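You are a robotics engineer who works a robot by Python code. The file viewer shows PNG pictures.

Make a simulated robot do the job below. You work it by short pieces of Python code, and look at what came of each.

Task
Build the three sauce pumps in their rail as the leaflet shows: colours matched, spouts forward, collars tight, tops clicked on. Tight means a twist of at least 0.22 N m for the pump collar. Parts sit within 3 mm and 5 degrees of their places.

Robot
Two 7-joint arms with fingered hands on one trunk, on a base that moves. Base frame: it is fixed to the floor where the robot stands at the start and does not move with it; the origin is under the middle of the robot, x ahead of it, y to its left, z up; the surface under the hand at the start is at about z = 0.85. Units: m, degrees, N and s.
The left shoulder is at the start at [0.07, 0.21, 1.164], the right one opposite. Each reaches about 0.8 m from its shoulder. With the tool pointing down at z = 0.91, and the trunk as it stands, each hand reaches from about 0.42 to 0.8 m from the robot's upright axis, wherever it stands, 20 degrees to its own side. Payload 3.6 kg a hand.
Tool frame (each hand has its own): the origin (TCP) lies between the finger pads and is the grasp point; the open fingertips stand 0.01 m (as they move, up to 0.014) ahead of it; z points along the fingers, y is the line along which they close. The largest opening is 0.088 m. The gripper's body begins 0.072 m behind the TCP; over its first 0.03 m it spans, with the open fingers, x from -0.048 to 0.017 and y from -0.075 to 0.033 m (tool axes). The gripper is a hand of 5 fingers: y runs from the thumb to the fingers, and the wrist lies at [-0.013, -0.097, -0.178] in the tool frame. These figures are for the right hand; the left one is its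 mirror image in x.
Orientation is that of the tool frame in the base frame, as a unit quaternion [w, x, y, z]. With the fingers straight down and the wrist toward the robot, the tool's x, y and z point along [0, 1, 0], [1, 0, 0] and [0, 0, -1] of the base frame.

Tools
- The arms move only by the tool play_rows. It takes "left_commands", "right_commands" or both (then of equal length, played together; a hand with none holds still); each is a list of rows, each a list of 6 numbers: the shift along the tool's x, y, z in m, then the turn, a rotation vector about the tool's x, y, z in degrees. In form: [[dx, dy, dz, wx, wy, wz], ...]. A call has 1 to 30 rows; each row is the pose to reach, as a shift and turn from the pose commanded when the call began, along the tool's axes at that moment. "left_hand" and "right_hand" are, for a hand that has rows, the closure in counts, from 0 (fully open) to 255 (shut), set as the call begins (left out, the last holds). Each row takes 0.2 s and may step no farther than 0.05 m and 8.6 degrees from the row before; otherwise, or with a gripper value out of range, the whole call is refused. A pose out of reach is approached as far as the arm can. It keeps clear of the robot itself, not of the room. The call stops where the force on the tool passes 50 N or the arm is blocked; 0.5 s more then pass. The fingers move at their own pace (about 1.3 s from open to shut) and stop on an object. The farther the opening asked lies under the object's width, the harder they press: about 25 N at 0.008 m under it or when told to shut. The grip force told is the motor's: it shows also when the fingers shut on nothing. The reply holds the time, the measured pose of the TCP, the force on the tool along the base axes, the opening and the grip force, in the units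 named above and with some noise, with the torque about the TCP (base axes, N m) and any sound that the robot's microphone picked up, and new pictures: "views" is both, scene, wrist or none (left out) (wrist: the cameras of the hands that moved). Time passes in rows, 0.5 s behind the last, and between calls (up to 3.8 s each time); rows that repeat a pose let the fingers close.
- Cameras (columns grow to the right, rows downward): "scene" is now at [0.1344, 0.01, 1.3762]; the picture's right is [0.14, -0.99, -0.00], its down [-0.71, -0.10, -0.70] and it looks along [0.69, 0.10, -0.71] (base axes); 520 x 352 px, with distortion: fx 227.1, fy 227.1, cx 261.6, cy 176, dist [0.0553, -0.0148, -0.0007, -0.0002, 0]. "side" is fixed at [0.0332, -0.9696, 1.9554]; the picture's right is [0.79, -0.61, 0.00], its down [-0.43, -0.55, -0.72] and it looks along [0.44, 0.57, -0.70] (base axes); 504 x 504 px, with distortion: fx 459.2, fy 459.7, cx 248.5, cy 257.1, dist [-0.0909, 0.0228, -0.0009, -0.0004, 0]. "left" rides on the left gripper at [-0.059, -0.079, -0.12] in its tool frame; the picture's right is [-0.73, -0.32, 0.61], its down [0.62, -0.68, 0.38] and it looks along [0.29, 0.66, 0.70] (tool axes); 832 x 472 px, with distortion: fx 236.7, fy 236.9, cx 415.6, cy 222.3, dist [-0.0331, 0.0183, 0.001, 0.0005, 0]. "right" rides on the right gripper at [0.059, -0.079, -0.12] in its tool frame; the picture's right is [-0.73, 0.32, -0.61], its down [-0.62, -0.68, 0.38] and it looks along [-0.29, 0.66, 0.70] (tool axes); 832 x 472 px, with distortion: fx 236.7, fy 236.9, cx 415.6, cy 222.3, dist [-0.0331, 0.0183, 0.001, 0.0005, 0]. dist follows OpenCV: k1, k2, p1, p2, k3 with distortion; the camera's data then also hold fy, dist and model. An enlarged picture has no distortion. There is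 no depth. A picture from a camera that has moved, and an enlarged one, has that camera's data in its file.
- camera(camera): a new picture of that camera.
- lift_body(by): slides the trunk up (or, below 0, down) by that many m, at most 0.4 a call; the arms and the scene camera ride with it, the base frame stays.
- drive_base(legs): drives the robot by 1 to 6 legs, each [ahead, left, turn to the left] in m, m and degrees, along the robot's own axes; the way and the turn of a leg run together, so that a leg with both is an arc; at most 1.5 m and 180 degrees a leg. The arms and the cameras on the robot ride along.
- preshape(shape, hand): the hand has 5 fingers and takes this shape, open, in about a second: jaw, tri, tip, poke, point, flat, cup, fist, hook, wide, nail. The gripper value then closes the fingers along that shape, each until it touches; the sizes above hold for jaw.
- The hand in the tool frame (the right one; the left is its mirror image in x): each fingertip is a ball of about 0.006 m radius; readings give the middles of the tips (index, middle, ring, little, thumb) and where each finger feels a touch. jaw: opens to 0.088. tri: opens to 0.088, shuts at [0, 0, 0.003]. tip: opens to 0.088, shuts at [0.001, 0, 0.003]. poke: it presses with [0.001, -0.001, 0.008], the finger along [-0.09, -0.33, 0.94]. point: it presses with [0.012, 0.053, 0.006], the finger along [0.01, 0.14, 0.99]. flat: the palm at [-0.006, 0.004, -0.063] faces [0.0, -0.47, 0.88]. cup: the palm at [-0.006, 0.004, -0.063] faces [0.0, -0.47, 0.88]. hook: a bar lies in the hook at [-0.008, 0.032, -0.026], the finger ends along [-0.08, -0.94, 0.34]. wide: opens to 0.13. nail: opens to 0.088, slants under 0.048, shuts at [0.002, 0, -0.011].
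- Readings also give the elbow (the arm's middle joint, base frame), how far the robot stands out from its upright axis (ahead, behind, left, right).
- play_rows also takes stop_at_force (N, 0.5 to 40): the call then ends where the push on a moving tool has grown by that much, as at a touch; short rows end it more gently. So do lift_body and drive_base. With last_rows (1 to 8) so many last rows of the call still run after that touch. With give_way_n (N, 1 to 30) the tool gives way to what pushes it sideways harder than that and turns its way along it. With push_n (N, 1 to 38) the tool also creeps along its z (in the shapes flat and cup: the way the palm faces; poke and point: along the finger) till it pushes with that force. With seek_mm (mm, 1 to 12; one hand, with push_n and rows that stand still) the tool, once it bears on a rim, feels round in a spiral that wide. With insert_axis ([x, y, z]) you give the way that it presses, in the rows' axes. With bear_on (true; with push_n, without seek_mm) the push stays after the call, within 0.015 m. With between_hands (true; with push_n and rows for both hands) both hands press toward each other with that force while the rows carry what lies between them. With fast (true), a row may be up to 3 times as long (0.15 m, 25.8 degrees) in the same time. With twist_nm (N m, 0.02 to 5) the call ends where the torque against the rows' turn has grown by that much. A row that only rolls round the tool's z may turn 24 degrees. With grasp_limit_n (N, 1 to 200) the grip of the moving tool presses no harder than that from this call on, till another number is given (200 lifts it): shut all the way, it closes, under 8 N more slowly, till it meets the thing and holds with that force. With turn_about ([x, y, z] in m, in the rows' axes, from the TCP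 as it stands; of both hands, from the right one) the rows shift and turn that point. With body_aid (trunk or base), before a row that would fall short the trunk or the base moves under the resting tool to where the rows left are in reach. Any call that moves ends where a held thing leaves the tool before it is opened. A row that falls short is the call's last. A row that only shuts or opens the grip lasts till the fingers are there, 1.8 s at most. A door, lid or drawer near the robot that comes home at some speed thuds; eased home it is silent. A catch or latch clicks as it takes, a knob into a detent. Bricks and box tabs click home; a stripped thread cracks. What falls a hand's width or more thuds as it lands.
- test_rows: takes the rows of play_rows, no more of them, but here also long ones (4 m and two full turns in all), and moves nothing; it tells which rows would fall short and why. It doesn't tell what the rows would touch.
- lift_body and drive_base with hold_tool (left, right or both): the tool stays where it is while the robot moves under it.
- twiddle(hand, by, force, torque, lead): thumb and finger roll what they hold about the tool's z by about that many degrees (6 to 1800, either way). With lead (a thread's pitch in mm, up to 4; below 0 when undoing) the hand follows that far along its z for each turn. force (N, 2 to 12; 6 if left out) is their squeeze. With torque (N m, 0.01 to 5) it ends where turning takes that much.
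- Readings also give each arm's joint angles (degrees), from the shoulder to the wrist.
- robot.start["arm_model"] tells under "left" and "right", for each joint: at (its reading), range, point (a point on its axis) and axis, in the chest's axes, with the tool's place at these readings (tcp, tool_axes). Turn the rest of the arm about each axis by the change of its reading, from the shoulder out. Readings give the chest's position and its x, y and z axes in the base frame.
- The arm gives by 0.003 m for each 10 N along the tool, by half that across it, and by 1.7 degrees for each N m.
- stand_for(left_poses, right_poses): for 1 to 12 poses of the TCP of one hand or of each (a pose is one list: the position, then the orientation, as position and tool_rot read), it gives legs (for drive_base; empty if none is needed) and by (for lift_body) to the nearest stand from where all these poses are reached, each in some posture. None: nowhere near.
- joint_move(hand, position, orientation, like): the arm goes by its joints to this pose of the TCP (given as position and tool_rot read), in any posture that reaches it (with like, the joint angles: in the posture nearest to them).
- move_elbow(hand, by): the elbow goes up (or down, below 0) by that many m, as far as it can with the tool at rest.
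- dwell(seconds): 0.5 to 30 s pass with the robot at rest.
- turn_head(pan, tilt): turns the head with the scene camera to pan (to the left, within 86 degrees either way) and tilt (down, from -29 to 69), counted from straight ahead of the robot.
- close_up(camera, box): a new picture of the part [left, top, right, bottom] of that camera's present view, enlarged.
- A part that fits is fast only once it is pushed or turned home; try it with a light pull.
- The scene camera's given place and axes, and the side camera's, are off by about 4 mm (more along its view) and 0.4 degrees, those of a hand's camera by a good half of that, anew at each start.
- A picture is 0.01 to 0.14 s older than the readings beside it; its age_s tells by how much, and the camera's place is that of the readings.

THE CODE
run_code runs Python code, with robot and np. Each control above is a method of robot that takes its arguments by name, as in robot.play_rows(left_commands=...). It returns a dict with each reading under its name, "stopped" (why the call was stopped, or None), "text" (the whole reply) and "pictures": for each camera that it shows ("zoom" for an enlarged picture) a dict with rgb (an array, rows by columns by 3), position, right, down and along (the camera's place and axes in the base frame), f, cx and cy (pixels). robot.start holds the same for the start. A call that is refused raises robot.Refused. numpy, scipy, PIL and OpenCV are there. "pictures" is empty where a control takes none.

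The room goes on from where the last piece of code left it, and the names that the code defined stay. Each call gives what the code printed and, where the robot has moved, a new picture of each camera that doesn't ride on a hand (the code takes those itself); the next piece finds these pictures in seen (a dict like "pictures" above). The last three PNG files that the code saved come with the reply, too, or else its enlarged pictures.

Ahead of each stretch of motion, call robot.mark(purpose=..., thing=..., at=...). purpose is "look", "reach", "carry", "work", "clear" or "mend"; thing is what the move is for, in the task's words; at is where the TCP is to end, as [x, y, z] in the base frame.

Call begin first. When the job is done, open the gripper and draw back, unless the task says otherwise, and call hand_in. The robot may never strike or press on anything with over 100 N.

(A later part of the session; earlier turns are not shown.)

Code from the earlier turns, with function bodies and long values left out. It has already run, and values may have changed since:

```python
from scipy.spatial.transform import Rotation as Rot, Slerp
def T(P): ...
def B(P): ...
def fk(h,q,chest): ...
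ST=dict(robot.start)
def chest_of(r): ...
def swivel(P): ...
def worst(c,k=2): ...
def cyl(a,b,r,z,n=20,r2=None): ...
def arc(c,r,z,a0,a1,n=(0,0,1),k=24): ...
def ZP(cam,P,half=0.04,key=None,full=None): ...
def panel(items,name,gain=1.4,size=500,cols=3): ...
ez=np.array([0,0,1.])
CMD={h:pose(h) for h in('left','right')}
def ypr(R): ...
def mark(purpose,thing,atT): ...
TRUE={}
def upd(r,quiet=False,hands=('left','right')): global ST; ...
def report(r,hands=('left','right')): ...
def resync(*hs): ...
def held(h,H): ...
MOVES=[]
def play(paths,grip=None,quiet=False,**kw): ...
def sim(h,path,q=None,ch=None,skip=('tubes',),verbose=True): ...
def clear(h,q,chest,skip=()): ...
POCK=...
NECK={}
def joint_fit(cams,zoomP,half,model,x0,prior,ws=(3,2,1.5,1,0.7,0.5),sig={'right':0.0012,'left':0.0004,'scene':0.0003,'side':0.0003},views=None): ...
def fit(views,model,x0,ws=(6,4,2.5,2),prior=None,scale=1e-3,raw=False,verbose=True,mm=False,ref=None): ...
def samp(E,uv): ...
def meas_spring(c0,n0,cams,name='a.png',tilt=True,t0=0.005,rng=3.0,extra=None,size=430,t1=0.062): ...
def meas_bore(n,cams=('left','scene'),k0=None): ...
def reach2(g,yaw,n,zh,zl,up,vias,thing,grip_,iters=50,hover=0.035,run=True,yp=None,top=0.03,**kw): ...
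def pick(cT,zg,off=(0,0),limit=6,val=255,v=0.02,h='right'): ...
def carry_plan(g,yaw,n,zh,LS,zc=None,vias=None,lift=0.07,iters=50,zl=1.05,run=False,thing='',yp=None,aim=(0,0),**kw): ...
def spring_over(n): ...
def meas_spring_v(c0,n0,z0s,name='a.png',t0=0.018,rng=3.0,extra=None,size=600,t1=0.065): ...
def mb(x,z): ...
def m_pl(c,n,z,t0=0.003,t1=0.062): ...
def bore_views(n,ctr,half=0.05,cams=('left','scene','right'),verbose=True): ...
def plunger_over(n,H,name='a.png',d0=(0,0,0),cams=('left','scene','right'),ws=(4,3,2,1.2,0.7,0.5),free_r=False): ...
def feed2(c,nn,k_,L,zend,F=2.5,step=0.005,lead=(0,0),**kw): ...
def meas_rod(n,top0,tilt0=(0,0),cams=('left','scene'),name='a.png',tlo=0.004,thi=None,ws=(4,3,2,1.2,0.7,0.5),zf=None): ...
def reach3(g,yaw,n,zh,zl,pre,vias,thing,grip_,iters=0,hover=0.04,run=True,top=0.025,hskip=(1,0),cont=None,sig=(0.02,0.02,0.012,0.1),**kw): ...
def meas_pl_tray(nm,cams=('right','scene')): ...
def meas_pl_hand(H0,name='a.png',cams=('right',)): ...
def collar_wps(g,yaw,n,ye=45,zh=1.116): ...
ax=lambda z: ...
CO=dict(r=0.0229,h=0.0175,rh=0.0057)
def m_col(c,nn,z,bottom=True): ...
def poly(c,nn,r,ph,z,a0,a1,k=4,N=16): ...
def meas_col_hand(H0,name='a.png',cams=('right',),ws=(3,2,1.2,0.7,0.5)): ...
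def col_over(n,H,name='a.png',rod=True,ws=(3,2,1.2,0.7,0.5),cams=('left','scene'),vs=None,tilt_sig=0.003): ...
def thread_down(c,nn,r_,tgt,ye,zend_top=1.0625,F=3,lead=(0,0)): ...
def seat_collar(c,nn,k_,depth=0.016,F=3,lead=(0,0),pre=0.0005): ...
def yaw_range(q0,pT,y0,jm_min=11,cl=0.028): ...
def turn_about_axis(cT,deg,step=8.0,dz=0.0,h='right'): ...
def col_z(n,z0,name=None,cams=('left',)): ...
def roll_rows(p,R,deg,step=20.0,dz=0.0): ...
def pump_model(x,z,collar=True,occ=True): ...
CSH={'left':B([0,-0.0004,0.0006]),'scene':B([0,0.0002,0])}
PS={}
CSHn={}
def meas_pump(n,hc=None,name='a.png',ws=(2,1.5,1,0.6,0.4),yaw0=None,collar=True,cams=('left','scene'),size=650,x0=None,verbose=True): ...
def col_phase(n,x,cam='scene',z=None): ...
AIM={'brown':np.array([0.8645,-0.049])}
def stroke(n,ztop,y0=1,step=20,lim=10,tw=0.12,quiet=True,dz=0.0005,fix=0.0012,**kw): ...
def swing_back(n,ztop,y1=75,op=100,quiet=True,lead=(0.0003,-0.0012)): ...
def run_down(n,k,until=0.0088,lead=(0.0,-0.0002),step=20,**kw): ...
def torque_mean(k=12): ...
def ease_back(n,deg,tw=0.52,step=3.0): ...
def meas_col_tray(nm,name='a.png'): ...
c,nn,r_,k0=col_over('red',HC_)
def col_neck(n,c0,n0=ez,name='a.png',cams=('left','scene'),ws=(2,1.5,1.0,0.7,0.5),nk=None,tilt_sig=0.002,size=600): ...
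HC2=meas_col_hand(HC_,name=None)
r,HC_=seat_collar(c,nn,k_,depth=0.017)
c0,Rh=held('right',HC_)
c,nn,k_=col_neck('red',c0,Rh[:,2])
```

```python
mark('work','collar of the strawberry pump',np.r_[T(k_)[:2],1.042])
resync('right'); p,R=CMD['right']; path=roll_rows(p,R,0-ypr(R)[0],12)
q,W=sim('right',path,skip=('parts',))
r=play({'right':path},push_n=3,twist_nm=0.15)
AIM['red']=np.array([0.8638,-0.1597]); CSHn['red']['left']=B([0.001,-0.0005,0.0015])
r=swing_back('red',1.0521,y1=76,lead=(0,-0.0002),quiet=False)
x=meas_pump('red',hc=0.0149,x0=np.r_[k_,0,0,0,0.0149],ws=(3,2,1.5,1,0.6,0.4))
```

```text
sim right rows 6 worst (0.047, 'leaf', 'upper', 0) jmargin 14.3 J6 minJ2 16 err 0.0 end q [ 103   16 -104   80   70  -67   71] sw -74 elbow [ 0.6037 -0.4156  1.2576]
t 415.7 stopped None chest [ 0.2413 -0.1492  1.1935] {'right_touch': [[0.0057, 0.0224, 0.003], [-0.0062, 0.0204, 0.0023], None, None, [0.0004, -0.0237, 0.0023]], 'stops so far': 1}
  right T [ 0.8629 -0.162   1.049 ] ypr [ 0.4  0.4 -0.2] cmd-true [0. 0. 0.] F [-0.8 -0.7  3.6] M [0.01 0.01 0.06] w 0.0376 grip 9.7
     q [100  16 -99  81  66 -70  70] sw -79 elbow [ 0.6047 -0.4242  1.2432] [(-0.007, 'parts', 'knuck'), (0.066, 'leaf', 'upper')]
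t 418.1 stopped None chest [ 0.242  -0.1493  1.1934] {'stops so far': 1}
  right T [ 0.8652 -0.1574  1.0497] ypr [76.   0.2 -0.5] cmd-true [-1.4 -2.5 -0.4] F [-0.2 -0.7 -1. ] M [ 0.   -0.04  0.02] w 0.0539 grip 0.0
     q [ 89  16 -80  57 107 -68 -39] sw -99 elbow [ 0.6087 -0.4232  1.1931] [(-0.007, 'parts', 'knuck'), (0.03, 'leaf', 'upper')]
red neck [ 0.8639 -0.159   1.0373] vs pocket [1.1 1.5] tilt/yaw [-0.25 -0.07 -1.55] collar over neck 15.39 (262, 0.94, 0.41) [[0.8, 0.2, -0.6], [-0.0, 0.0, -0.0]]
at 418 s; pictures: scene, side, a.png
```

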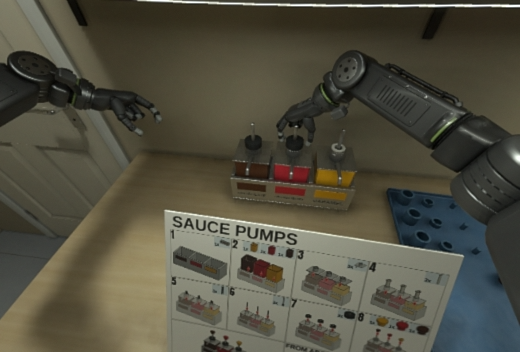

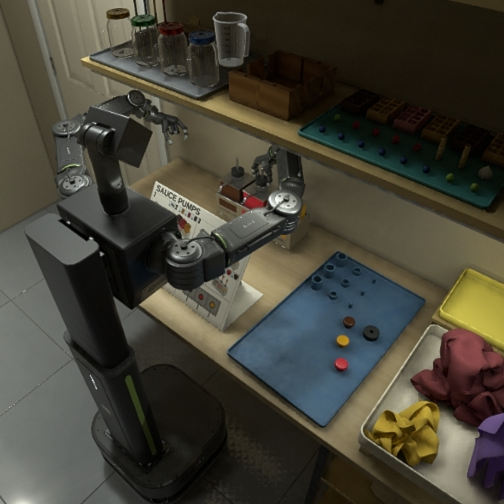

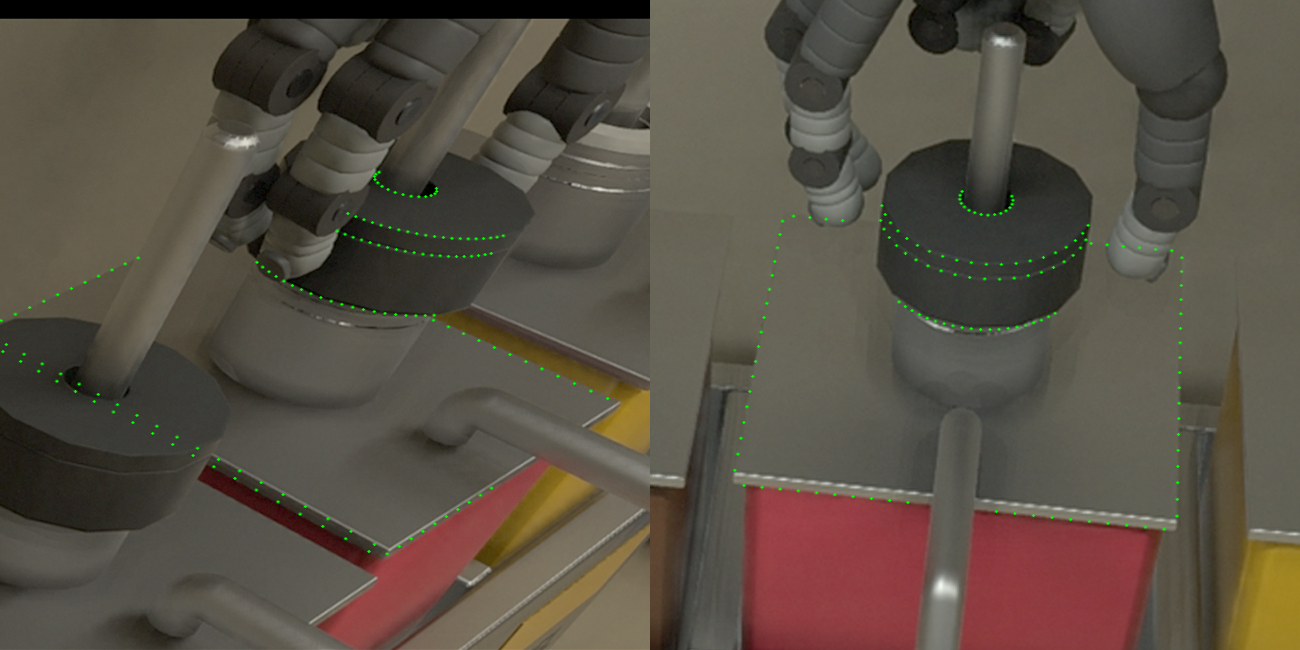

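```python
def run_down(n,k,until=0.0081,lead=(0.0,-0.0002),step=20,y1=76,**kw):
    for i in range(k):
        zt=1.0373+PS[n][6]-0.0002
        r=stroke(n,zt,step=step,**kw); a=(T(TRUE['right'][0]),np.round(T(ST['right_wrist_force']),1),np.round(T(ST['right_wrist_torque'])[2],2),ST['right_finger_force'],np.round(ST['right_joint angles']).astype(int).tolist())
        print('stroke',ST['t'],r['stopped'],*a)
        if r['stopped']: return r
        r=swing_back(n,zt-0.0006,lead=lead,y1=y1)
        print('   back',T(TRUE['right'][0]),np.round(ST['right_joint angles']).astype(int).tolist(),r['stopped'])
        x=meas_pump(n,hc=PS[n][6]-0.0006,ws=(3,2,1.5,1,0.6,0.4))
        if r['stopped'] or x[6]<until: return r
    return r
r=run_down('red',5,y0=-1)
```

```text
stroke 420.2 None [ 0.8623 -0.1597  1.0484] [-0.1 -1.4 -0.5] 0.05 7.0 [101, 16, -100, 81, 67, -70, 72]
   back [ 0.8635 -0.1606  1.0482] [89, 16, -81, 57, 107, -67, -39] None
red neck [ 0.8631 -0.1591  1.0373] vs pocket [0.4 1.3] tilt/yaw [-0.29 -0.17 -3.12] collar over neck 14.83 (257, 0.92, 0.38) [[0.5, -0.3, 0.2], [-0.0, 0.0, 0.0]]
stroke 425.1 None [ 0.8644 -0.1594  1.0477] [ 0.  -0.8  0.1] 0.03 10.1 [103, 15, -103, 80, 69, -69, 73]
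   back [ 0.8633 -0.1588  1.0497] [90, 16, -82, 57, 109, -67, -40] None
red neck [ 0.8641 -0.1593  1.0373] vs pocket [1.4 1.2] tilt/yaw [-0.36 -0.11 -2.1 ] collar over neck 14.09 (259, 0.93, 0.34) [[-0.5, -0.2, -1.6], [0.0, 0.0, 0.1]]
stroke 429.7 None [ 0.8629 -0.1602  1.0479] [-1.3 -0.3  1.8] 0.04 10.0 [105, 14, -106, 80, 71, -67, 73]
   back [ 0.8645 -0.1603  1.0478] [90, 16, -84, 57, 110, -66, -40] None
red neck [ 0.8634 -0.1598  1.0373] vs pocket [0.6 0.6] tilt/yaw [-0.29 -0.01 -3.6 ] collar over neck 13.52 (260, 0.92, 0.37) [[-0.7, -0.0, -1.6], [0.0, -0.0, 0.1]]
stroke 434.3 None [ 0.8636 -0.1599  1.0467] [ 1.2 -1.9  0. ] 0.02 10.7 [106, 14, -107, 80, 72, -66, 74]
   back [ 0.8625 -0.1574  1.0467] [91, 16, -84, 57, 110, -66, -40] None
red neck [ 0.8644 -0.158   1.0373] vs pocket [1.6 2.5] tilt/yaw [-0.28 -0.08 -1.59] collar over neck 12.91 (253, 0.94, 0.4) [[0.4, -0.2, -1.1], [-0.0, 0.0, 0.0]]
stroke 439.8 None [ 0.8644 -0.1598  1.0467] [-1.2 -0.8  0.4] 0.03 9.7 [107, 14, -109, 80, 73, -64, 74]
   back [ 0.8637 -0.1594  1.0482] [92, 17, -86, 58, 112, -65, -39] None
red neck [ 0.8637 -0.16    1.0373] vs pocket [0.9 0.4] tilt/yaw [-0.27 -0.06 -3.88] collar over neck 12.32 (252, 0.96, 0.38) [[-1.1, 1.3, -1.9], [0.0, -0.1, 0.1]]
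at 442 s; pictures: scene, side, a.png
```

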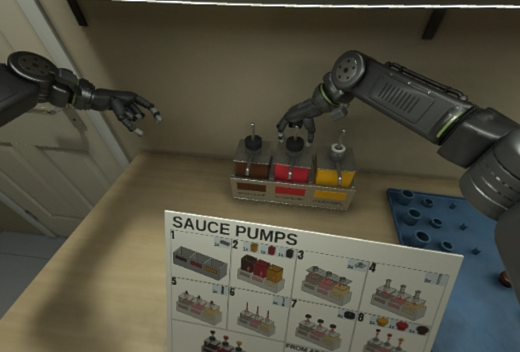

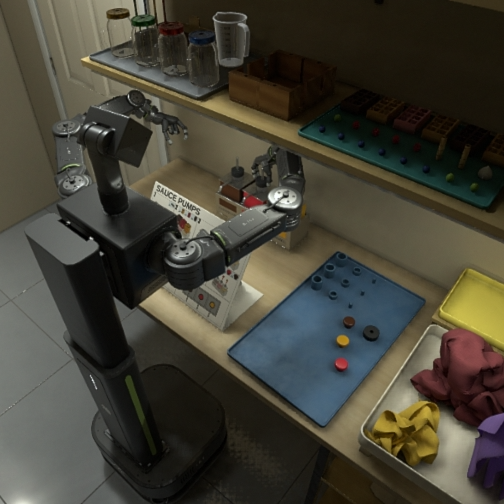

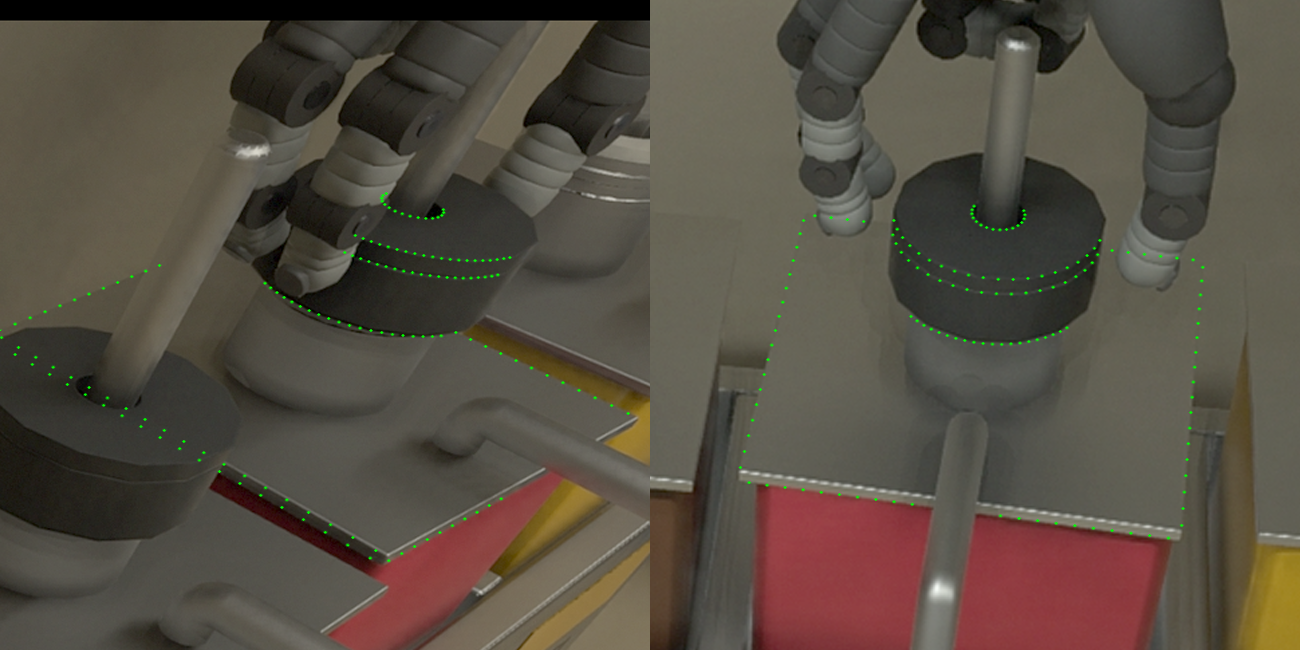

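```python
for m in MOVES[-11:]:
    q=m['q1']; print(np.round(q).astype(int),round(swivel(fk('right',q,m['ch'])[2])),worst(clear('right',q,m['ch'],('parts',)),2),T(m['ch'][0]) if isinstance(m['ch'],tuple) else '')
print(yaw_range(np.array(ST['right_joint angles'],float),T(TRUE['right'][0]),76))
```

```text
[ 89  16 -80  57 107 -68 -39] -99 [(0.03, 'leaf', 'upper'), (0.073, 'jars', 'knuck')] [ 0.242  -0.1493  1.1934]
[ 101   16 -100   81   67  -70   72] -77 [(0.062, 'led', 'elbow'), (0.068, 'leaf', 'upper')] [ 0.2415 -0.1496  1.1926]
[ 89  16 -81  57 107 -67 -39] -98 [(0.035, 'leaf', 'upper'), (0.072, 'jars', 'knuck')] [ 0.2429 -0.1502  1.1976]
[ 103   15 -103   80   69  -69   73] -75 [(0.056, 'led', 'elbow'), (0.064, 'shelf', 'elbow')] [ 0.2418 -0.1497  1.1907]
[ 90  16 -82  57 109 -67 -40] -97 [(0.033, 'leaf', 'upper'), (0.073, 'jars', 'knuck')] [ 0.2413 -0.1496  1.1922]
[ 105   14 -106   80   71  -67   73] -72 [(0.048, 'led', 'elbow'), (0.055, 'shelf', 'elbow')] [ 0.2426 -0.149   1.1907]
[ 90  16 -84  57 110 -66 -40] -96 [(0.035, 'leaf', 'upper'), (0.071, 'jars', 'knuck')] [ 0.2426 -0.1495  1.1933]
[ 106   14 -107   80   72  -66   74] -70 [(0.044, 'led', 'elbow'), (0.051, 'shelf', 'elbow')] [ 0.2419 -0.1491  1.1919]
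[ 91  16 -84  57 110 -66 -40] -95 [(0.037, 'leaf', 'upper'), (0.071, 'jars', 'knuck')] [ 0.241  -0.1486  1.1952]
[ 107   14 -109   80   73  -64   74] -68 [(0.037, 'led', 'elbow'), (0.043, 'shelf', 'elbow')] [ 0.242  -0.1495  1.1936]
[ 92  17 -86  58 112 -65 -39] -93 [(0.04, 'leaf', 'upper'), (0.072, 'jars', 'knuck')] [ 0.2422 -0.1502  1.1934]
[(80, ((0.032, 'leaf'), 'J6:10')), (-8, ((0.037, 'led'), 'J6:10'))]
at 442 s; pictures: none, as the robot has not moved
```

```python
def elbow(by):
    r=robot.move_elbow(hand='right',by=by); upd(r,True); resync('right'); report(r,('right',)); return r
def run_down(n,k,until=0.0081,lead=(0.0,-0.0002),step=20,y1=76,room=0.036,**kw):
    for i in range(k):
        zt=1.0373+PS[n][6]-0.0002
        r=stroke(n,zt,step=step,**kw); cl=clear('right',np.array(ST['right_joint angles'],float),chest_of(ST),('parts',))['led'][0]
        print('stroke',ST['t'],r['stopped'],T(TRUE['right'][0]),np.round(T(ST['right_wrist_force']),1),np.round(T(ST['right_wrist_torque'])[2],2),ST['right_finger_force'],np.round(ST['right_joint angles']).astype(int).tolist(),'led',cl)
        if r['stopped']: return r
        r=swing_back(n,zt-0.0006,lead=lead,y1=y1)
        print('   back',T(TRUE['right'][0]),np.round(ST['right_joint angles']).astype(int).tolist(),r['stopped'])
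        x=meas_pump(n,hc=PS[n][6]-0.0006,ws=(3,2,1.5,1,0.6,0.4))
        if r['stopped'] or x[6]<until or cl<room: return r
    return r
r=elbow(-0.02)
if not r['stopped']: r=run_down('red',7,y0=0)
```

```text
t 443.1 stopped None chest [ 0.2425 -0.1502  1.1934] {'stops so far': 1}
  right T [ 0.8651 -0.1591  1.0484] ypr [75.6  0.1 -0.1] cmd-true [0. 0. 0.] F [ 0.1 -0.4 -0.8] M [0.03 0.01 0.  ] w 0.0552 grip 0.0
     q [ 88  16 -77  58 104 -69 -38] sw -102 elbow [ 0.6098 -0.4217  1.1886] [(-0.008, 'parts', 'knuck'), (0.027, 'leaf', 'upper')]
stroke 445.5 None [ 0.8612 -0.1594  1.048 ] [ 1.9 -0.3  1.6] 0.07 10.0 [100, 16, -98, 81, 66, -71, 71] led 0.069
   back [ 0.8628 -0.1597  1.0441] [89, 16, -81, 57, 107, -67, -39] None
red neck [ 0.8618 -0.1598  1.0373] vs pocket [-1.   0.7] tilt/yaw [-0.   -0.15 -3.56] collar over neck 11.9 (244, 0.95, 0.34) [[-0.7, -0.4, -1.1], [0.0, 0.0, 0.0]]
stroke 450.0 None [ 0.8651 -0.1598  1.0456] [-0.6 -0.2 -3.7] 0.03 10.0 [100, 16, -99, 80, 65, -70, 71] led 0.067
   back [ 0.863  -0.1598  1.0457] [89, 16, -81, 58, 107, -67, -39] None
red neck [ 0.8647 -0.1572  1.0373] vs pocket [1.9 3.2] tilt/yaw [-0.01 -0.2   0.04] collar over neck 11.35 (249, 0.94, 0.32) [[-0.5, -0.4, -1.3], [0.0, 0.0, 0.1]]
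stroke 455.1 None [ 0.8632 -0.1572  1.0456] [ 0.7 -1.   0.3] 0.04 7.1 [102, 15, -102, 80, 68, -69, 71] led 0.06
   back [ 0.8627 -0.1628  1.0438] [89, 17, -82, 58, 108, -66, -39] None
red neck [ 0.8645 -0.1595  1.0373] vs pocket [1.7 0.9] tilt/yaw [-0.09 -0.21 -2.63] collar over neck 10.69 (247, 0.95, 0.32) [[-0.7, -0.3, -1.2], [0.0, -0.0, 0.1]]
stroke 461.1 None [ 0.8637 -0.1581  1.0445] [-2.6 -0.4  0.9] 0.04 9.6 [104, 15, -104, 80, 70, -67, 72] led 0.053
   back [ 0.864  -0.1597  1.0436] [91, 17, -85, 57, 111, -65, -40] None
red neck [ 0.8666 -0.158   1.0373] vs pocket [3.8 2.5] tilt/yaw [-0.03 -0.16 -0.05] collar over neck 10.2 (244, 0.97, 0.32) [[-0.6, -0.2, -1.3], [0.0, 0.0, 0.1]]
stroke 467.6 None [ 0.8624 -0.1586  1.0444] [ 0.5 -0.4  0. ] 0.05 6.8 [105, 15, -106, 81, 70, -66, 73] led 0.048
   back [ 0.8649 -0.1624  1.0442] [90, 16, -84, 57, 110, -66, -40] None
red neck [ 0.866  -0.1607  1.0374] vs pocket [ 3.2 -0.2] tilt/yaw [ 0.26 -0.14 -3.82] collar over neck 7.72 (232, 0.89, 0.35) [[-2.4, -1.1, -1.1], [0.1, 0.0, 0.1]]
at 471 s; pictures: scene, side, a.png
```

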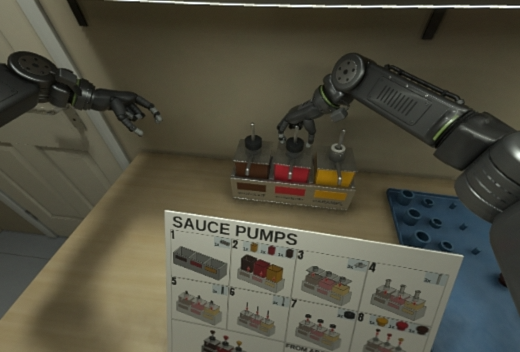

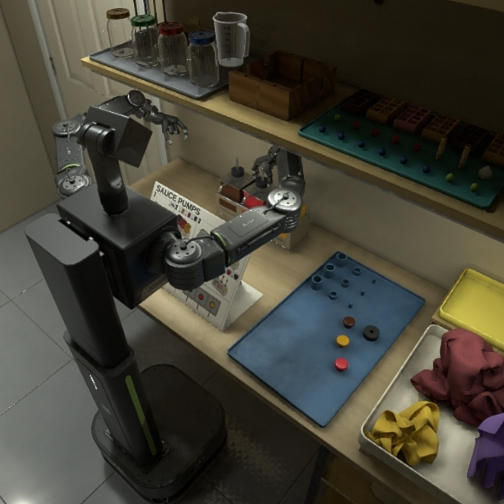

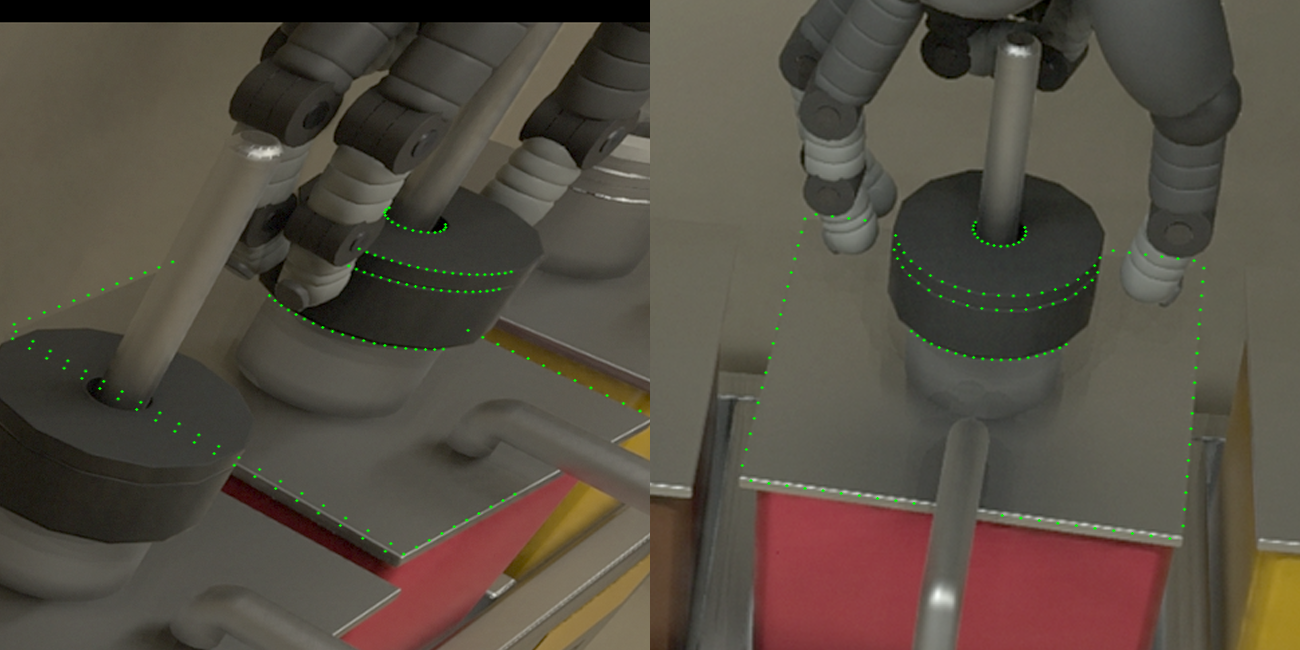

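```python
_mp=meas_pump
def meas_pump2(n,hc,yaws=(-2.5,),name='a.png',size=650,**kw):
    return _mp(n,x0=np.r_[B(np.r_[POCK[n]+[0.0008,0.0008],1.0373]),0,0,np.radians(yaws[0])/10,hc],name=name,size=size,ws=(3,2,1.5,1,0.6,0.4),**kw)
CSHn['red']['left']=B([0.0005,-0.0006,0.0006])
x=meas_pump2('red',0.0096)
```

```text
red neck [ 0.8638 -0.1604  1.0373] vs pocket [1.1 0.1] tilt/yaw [-0.33 -0.08 -4.08] collar over neck 9.35 (256, 0.96, 0.36) [[-0.5, -0.1, -1.0], [0.0, -0.0, 0.1]]
at 471 s; pictures: a.png
```

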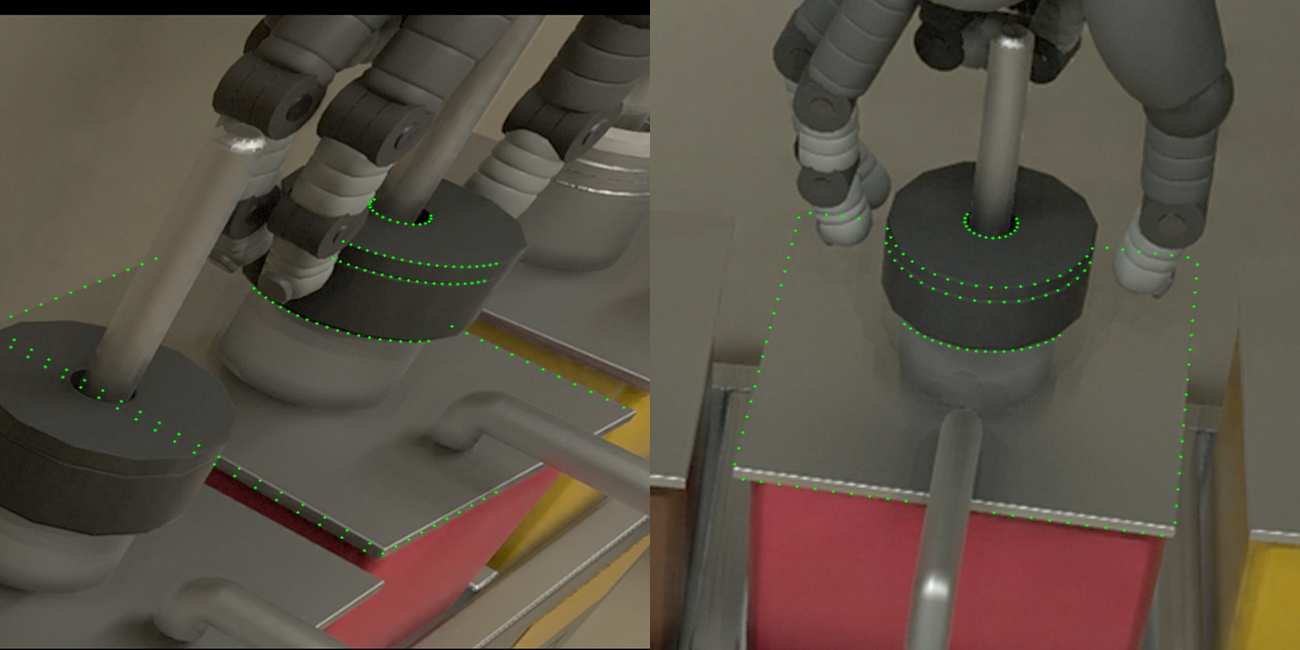

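```python
def meas_pump(n,hc=None,**kw):
    if 'x0' in kw: return _mp(n,hc=hc,**kw)
    x0=np.r_[B(np.r_[POCK[n]+[0.0008,0.0008],1.0373]),0,0,np.radians(kw.pop('yaw0',-2.5))/10,hc if hc is not None else PS[n][6]]
    kw.setdefault('ws',(3,2,1.5,1,0.6,0.4)); return _mp(n,x0=x0,**kw)
r=run_down('red',2,y0=3,until=0.0081,room=0.03)
if not r['stopped']: r=run_down('red',3,y0=4,until=0.005,step=9,tw=0.10,room=0.03)
print(ypr(TRUE['right'][1]))
```

```text
stroke 472.8 None [ 0.8643 -0.1592  1.0428] [ 0.6 -3.2 -0.8] 0.05 10.1 [106, 15, -108, 81, 72, -63, 71] led 0.045
   back [ 0.8627 -0.1585  1.0442] [92, 17, -87, 58, 113, -64, -40] None
red neck [ 0.8648 -0.1572  1.0373] vs pocket [2.  3.3] tilt/yaw [-0.32 -0.11 -0.29] collar over neck 8.75 (258, 0.95, 0.36) [[-0.0, 0.1, -0.1], [0.0, 0.0, 0.0]]
stroke 477.8 None [ 0.8621 -0.1584  1.0422] [-0.5  0.9  0.5] 0.06 7.2 [107, 15, -110, 81, 74, -62, 71] led 0.04
   back [ 0.8633 -0.1601  1.042 ] [91, 17, -87, 58, 112, -64, -40] None
red neck [ 0.8639 -0.1602  1.0373] vs pocket [1.1 0.3] tilt/yaw [-0.28 -0.07 -3.02] collar over neck 8.2 (256, 0.95, 0.36) [[-0.6, -0.6, -0.2], [0.0, 0.0, 0.0]]
stroke 483.4 None [ 0.8645 -0.1583  1.0429] [-1.1 -2.  -0.8] 0.07 10.3 [108, 14, -111, 80, 74, -60, 70] led 0.037
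   back [ 0.8644 -0.1599  1.0403] [92, 17, -88, 58, 113, -63, -41] None
red neck [ 0.8641 -0.1596  1.0373] vs pocket [1.4 0.8] tilt/yaw [-0.24 -0.01 -3.41] collar over neck 7.61 (250, 0.96, 0.41) [[-0.7, 0.0, -0.9], [0.0, -0.0, 0.1]]
stroke 489.4 None [ 0.863  -0.1609  1.0413] [ 0.3 -1.1 -2.3] 0.05 10.3 [109, 15, -113, 82, 75, -58, 71] led 0.031
   back [ 0.863  -0.1581  1.0432] [92, 17, -88, 58, 114, -63, -41] None
red neck [ 0.8622 -0.1599  1.0373] vs pocket [-0.6  0.6] tilt/yaw [-0.25 -0.04 -4.35] collar over neck 7.0 (256, 0.97, 0.37) [[-0.8, -0.5, -0.1], [0.0, 0.0, 0.0]]
stroke 494.4 stopped in row 7 (right hand): the torque grew by the amount asked; the commanded pose is now the measured one [ 0.8657 -0.162   1.0413] [-0.2  0.1  1.9] 0.16 10.1 [101, 21, -103, 75, 97, -47, 9] led 0.066
[44.8071  0.0351  0.0822]
at 494 s; pictures: scene, side, a.png
```

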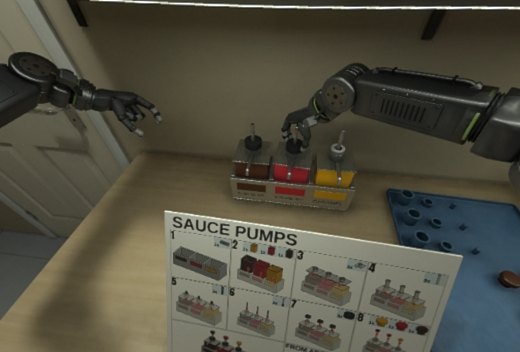

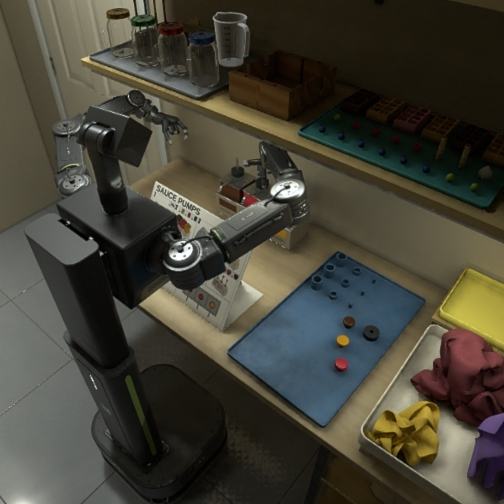

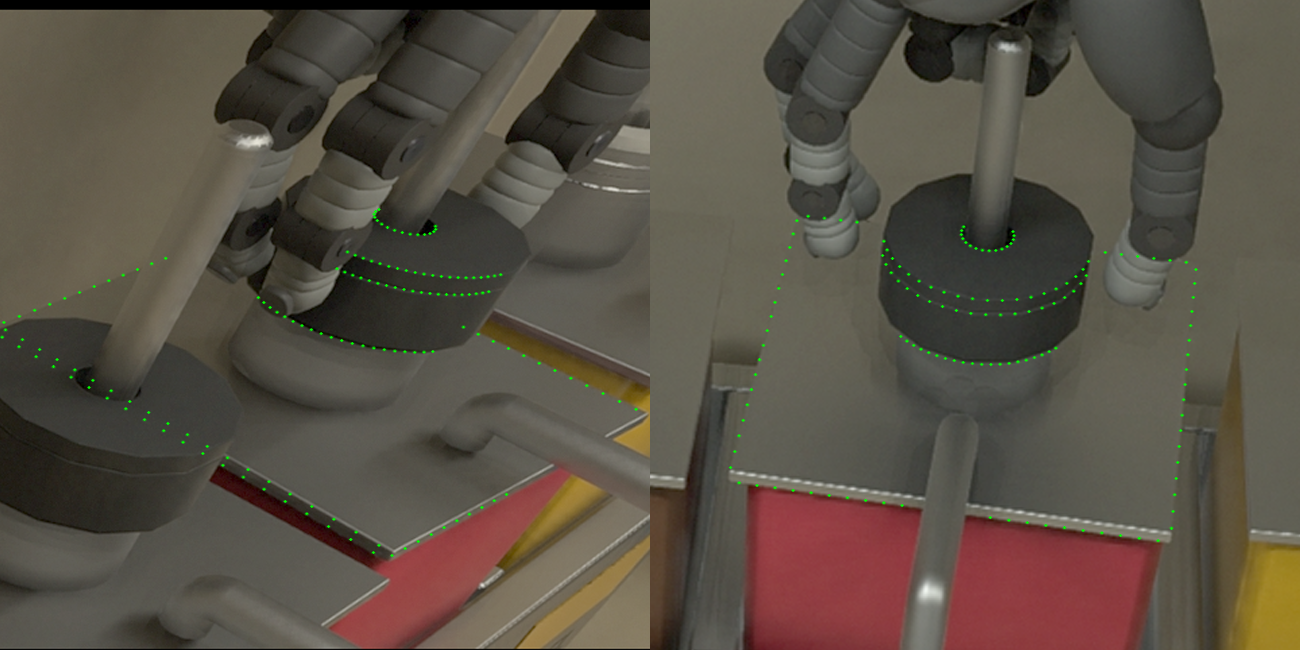

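```python
def tighten(growth,deg=27,lim=20):
    resync('right'); p,R=CMD['right']; path=[(p,R)]+roll_rows(p,R,-deg,2.25)
    q,W=sim('right',path,skip=('parts',),verbose=False)
    if W[0]<0.025 or sim.jm[0]<9: raise RuntimeError(f'{W} {sim.jm}')
    return play({'right':path},grip={'right':255},grasp_limit_n=lim,twist_nm=growth)
r=tighten(0.17)
x=meas_pump('red',hc=0.0069,yaw0=-4.5); ZT={'red':ZP('scene',x[:3],0.03)}; XT={'red':x.copy()}; print(col_phase('red',x,z=ZT['red']))
```

```text
t 496.2 stopped stopped in row 6 (right hand): the torque grew by the amount asked; the commanded pose is now the measured one chest [ 0.2424 -0.1496  1.1953] {'right_touch': [[0.0074, 0.0205, 0.0037], [-0.0064, 0.0201, 0.0031], None, None, [-0.0018, -0.0232, 0.0022]], 'stops so far': 1, 'stopped in row 6 (right hand)': 'the torque grew by the amount asked; the commanded pose is now the measured one'}
  right T [ 0.8635 -0.1618  1.0414] ypr [37.3 -0.1  0. ] cmd-true [0. 0. 0.] F [-0.7 -1.4  0. ] M [-0.    0.04  0.37] w 0.032 grip 20.1
     q [ 103   21 -106   78   90  -47   23] sw -74 elbow [ 0.5954 -0.4484  1.2556] [(-0.012, 'parts', 'knuck'), (0.058, 'led', 'elbow')]
red neck [ 0.8632 -0.1603  1.0374] vs pocket [0.4 0.2] tilt/yaw [-0.33 -0.13 -5.12] collar over neck 6.88 (254, 0.94, 0.31) [[-0.2, 0.8, 0.5], [0.0, -0.0, 0.0]]
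(np.float64(8.0), np.float32(1.1))
at 496 s; pictures: scene, side, a.png
```

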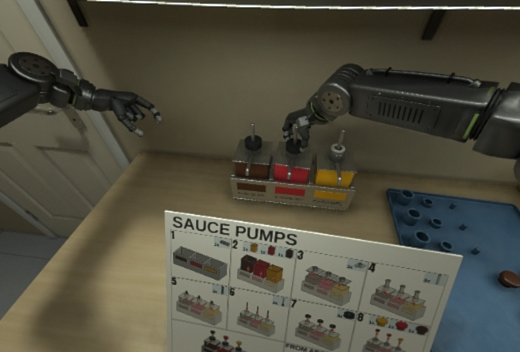

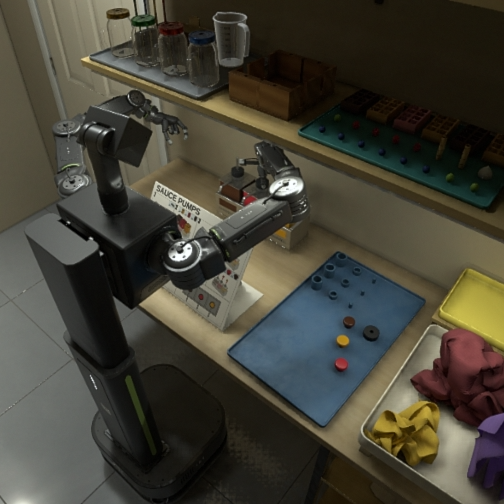

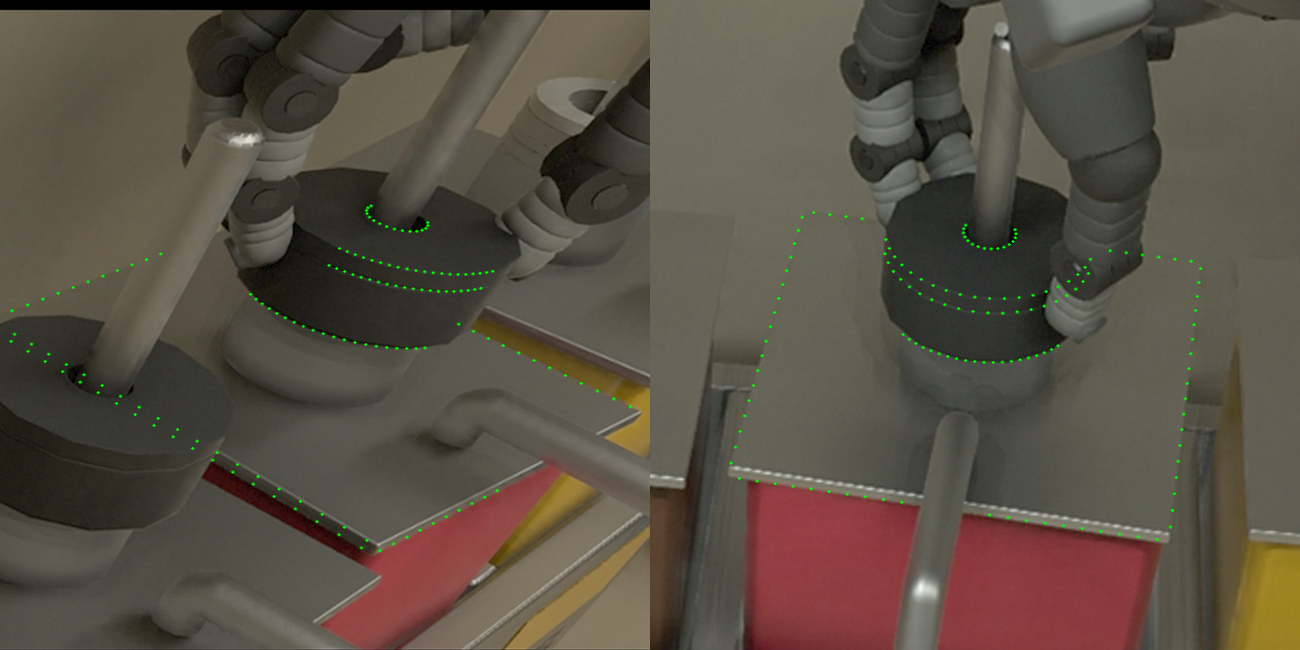

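```python
mark('work','spout of the strawberry pump forward',T(CMD['right'][0]))
resync('right'); p,R=CMD['right']; p1=p+B([0.0003,0.0008,0])
rows=roll_rows(p,R,14.5,3.0)
r=play({'right':[(p+(p1-p)*(i+1)/len(rows),RR) for i,(pp,RR) in enumerate(rows)]},grip={'right':255},grasp_limit_n=8,twist_nm=0.50)
x=meas_pump('red',yaw0=-2,ws=(4,3,2,1.5,1,0.6,0.4))
```

```text
t 497.8 stopped None chest [ 0.2425 -0.1499  1.1953] {'right_touch': [[0.0052, 0.0225, 0.003], [-0.0061, 0.0177, 0.0043], None, None, [0.0037, -0.0242, 0.0027]], 'stops so far': 1}
  right T [ 0.8651 -0.1608  1.0418] ypr [51.4  0.2 -0.1] cmd-true [-1.2 -0.1 -0.4] F [ 1.4 -2.9  2.1] M [-0.01 -0.01  0.  ] w 0.0364 grip 7.6
     q [ 98  22 -98  72 100 -50  -2] sw -81 elbow [ 0.6015 -0.4496  1.2318] [(-0.011, 'parts', 'knuck'), (0.066, 'jars', 'knuck')]
red neck [ 0.8623 -0.1599  1.0373] vs pocket [-0.5  0.6] tilt/yaw [-0.3  -0.36 -4.84] collar over neck 6.82 (261, 0.9, 0.43) [[-0.3, 0.7, -0.3], [-0.0, -0.0, 0.0]]
at 498 s; pictures: scene, side, a.png
```

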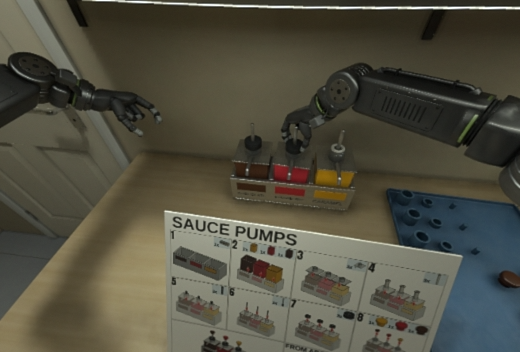

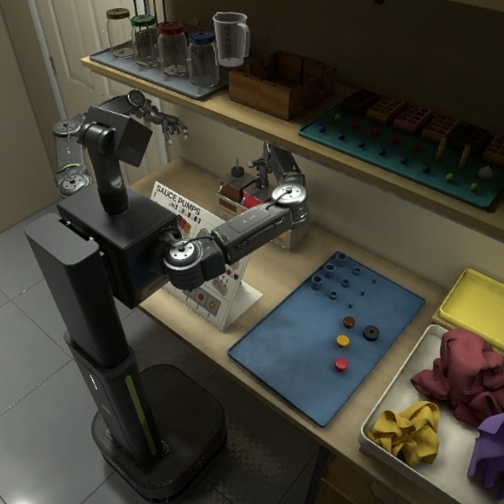

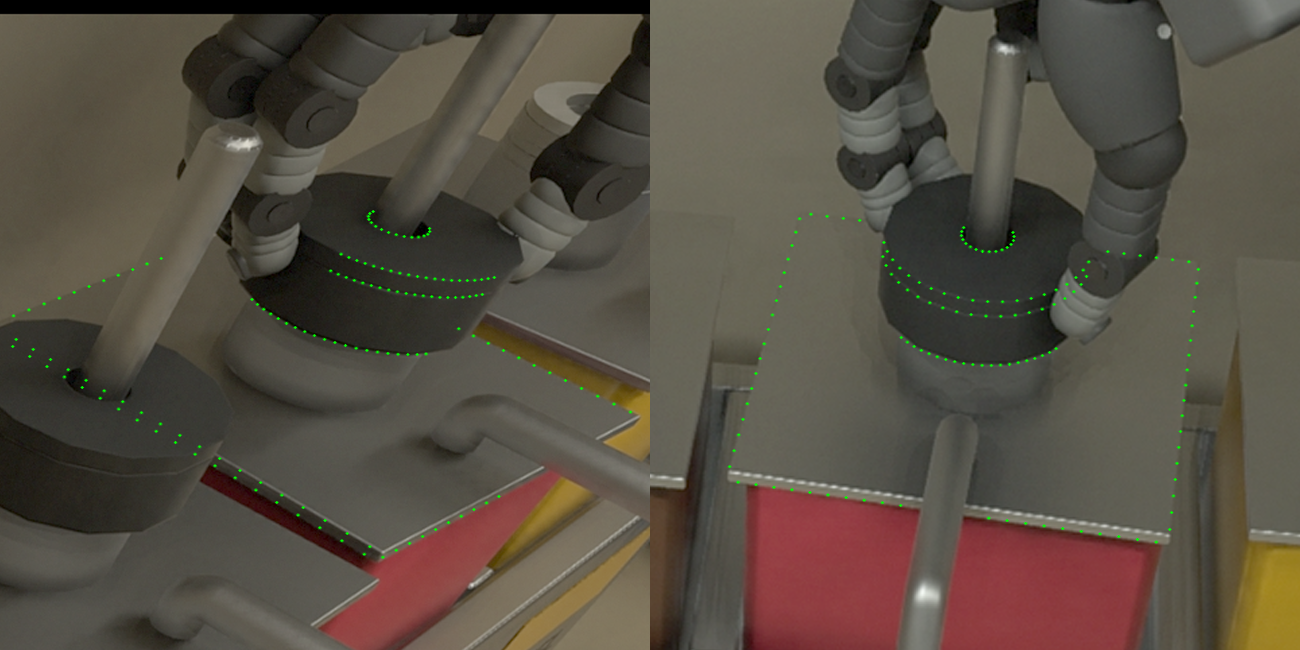

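```python
def nudge(n,deg,k=0.0004,step=1.5,**kw):
    resync('right'); p,R=CMD['right']; F=T(ST['right_wrist_force']); p1=p+B(np.clip([F[0]*k,F[1]*k,0],-0.0013,0.0013)); rows=roll_rows(p,R,deg,step)
    r=play({'right':[(p+(p1-p)*(i+1)/len(rows),RR) for i,(pp,RR) in enumerate(rows)]},**kw)
    return meas_pump(n,yaw0=-1,ws=(4,3,2,1.5,1,0.6,0.4))
x=nudge('red',2.5,twist_nm=0.12)
```

```text
t 498.6 stopped None chest [ 0.2421 -0.1499  1.1943] {'right_touch': [[0.0059, 0.0209, 0.0038], [-0.0052, 0.0189, 0.0035], None, None, [0.0033, -0.024, 0.0031]], 'stops so far': 1}
  right T [ 0.8644 -0.1601  1.0417] ypr [53.6  0.2 -0. ] cmd-true [ 1.2 -1.9  0.1] F [-0.4 -0.2  1.6] M [-0.01  0.01 -0.1 ] w 0.0364 grip 8.4
     q [ 97  21 -98  71 102 -51  -6] sw -82 elbow [ 0.6001 -0.4488  1.2295] [(-0.012, 'parts', 'knuck'), (0.063, 'leaf', 'upper')]
red neck [ 0.8616 -0.159   1.0373] vs pocket [-1.2  1.4] tilt/yaw [-0.36 -0.16 -2.45] collar over neck 6.87 (253, 0.95, 0.36) [[0.2, -0.3, -0.1], [-0.0, 0.0, 0.0]]
at 499 s; pictures: scene, side, a.png
```

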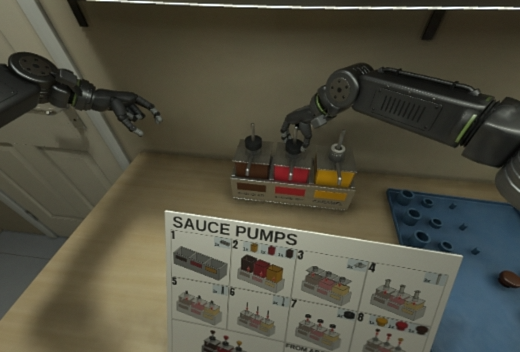

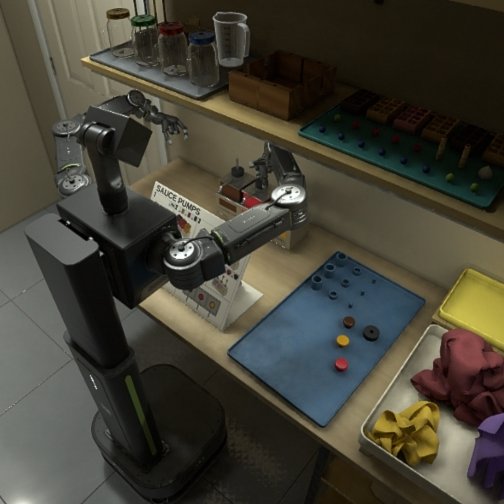

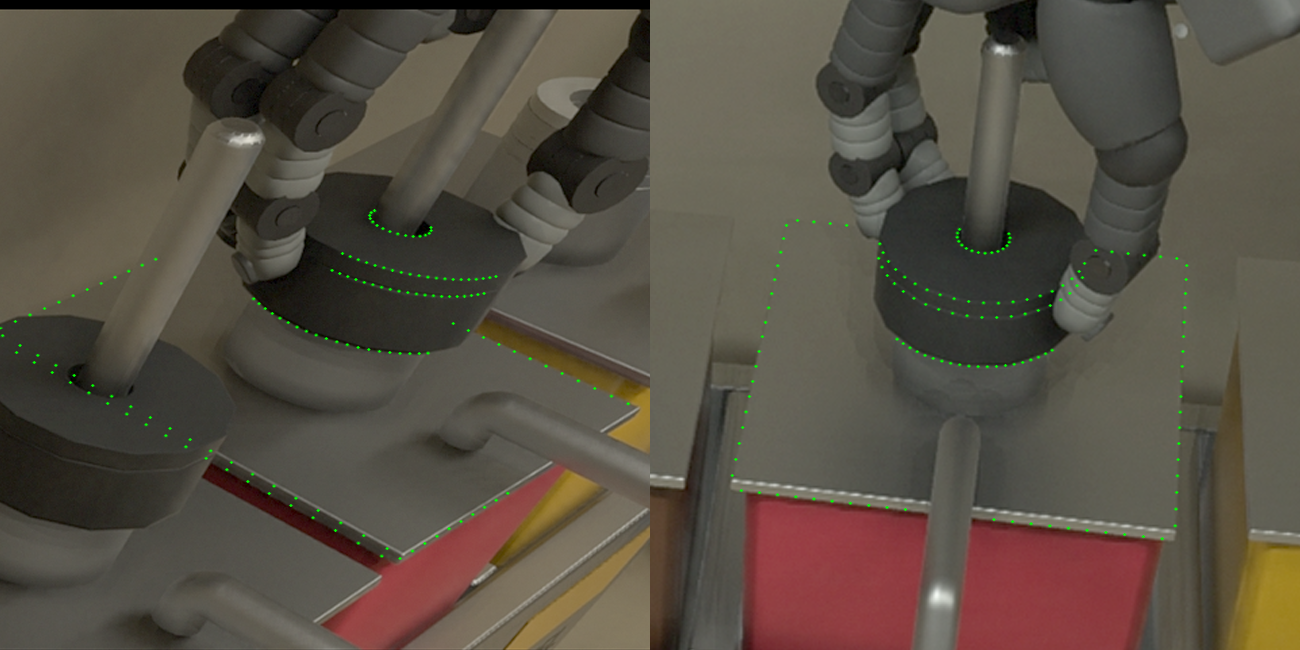

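```python
resync('right'); p,R=CMD['right']; p1=p+B([0.0008,-0.0009,0])
r=play({'right':[(p1,roll_rows(p,R,1.3)[0][1])]})
x=meas_pump('red',yaw0=-1,ws=(4,3,2,1.5,1,0.6,0.4))
```

```text
t 499.3 stopped None chest [ 0.242  -0.1499  1.1943] {'right_touch': [[0.006, 0.0215, 0.0041], [-0.006, 0.0186, 0.0045], None, None, [-0.0003, -0.0233, 0.003]], 'stops so far': 1}
  right T [ 0.8661 -0.1618  1.0416] ypr [54.9  0.1  0. ] cmd-true [-0.8  0.9  0.1] F [-0.5  1.1  2.3] M [ 0.01 -0.01 -0.14] w 0.0364 grip 8.1
     q [ 97  21 -97  70 103 -51  -8] sw -83 elbow [ 0.5998 -0.4462  1.2269] [(-0.011, 'parts', 'knuck'), (0.061, 'leaf', 'upper')]
red neck [ 0.8632 -0.1611  1.0373] vs pocket [ 0.4 -0.7] tilt/yaw [-0.29 -0.14  2.19] collar over neck 6.9 (256, 0.95, 0.32) [[0.2, 0.1, 0.0], [-0.0, -0.0, -0.0]]
at 499 s; pictures: scene, side, a.png
```

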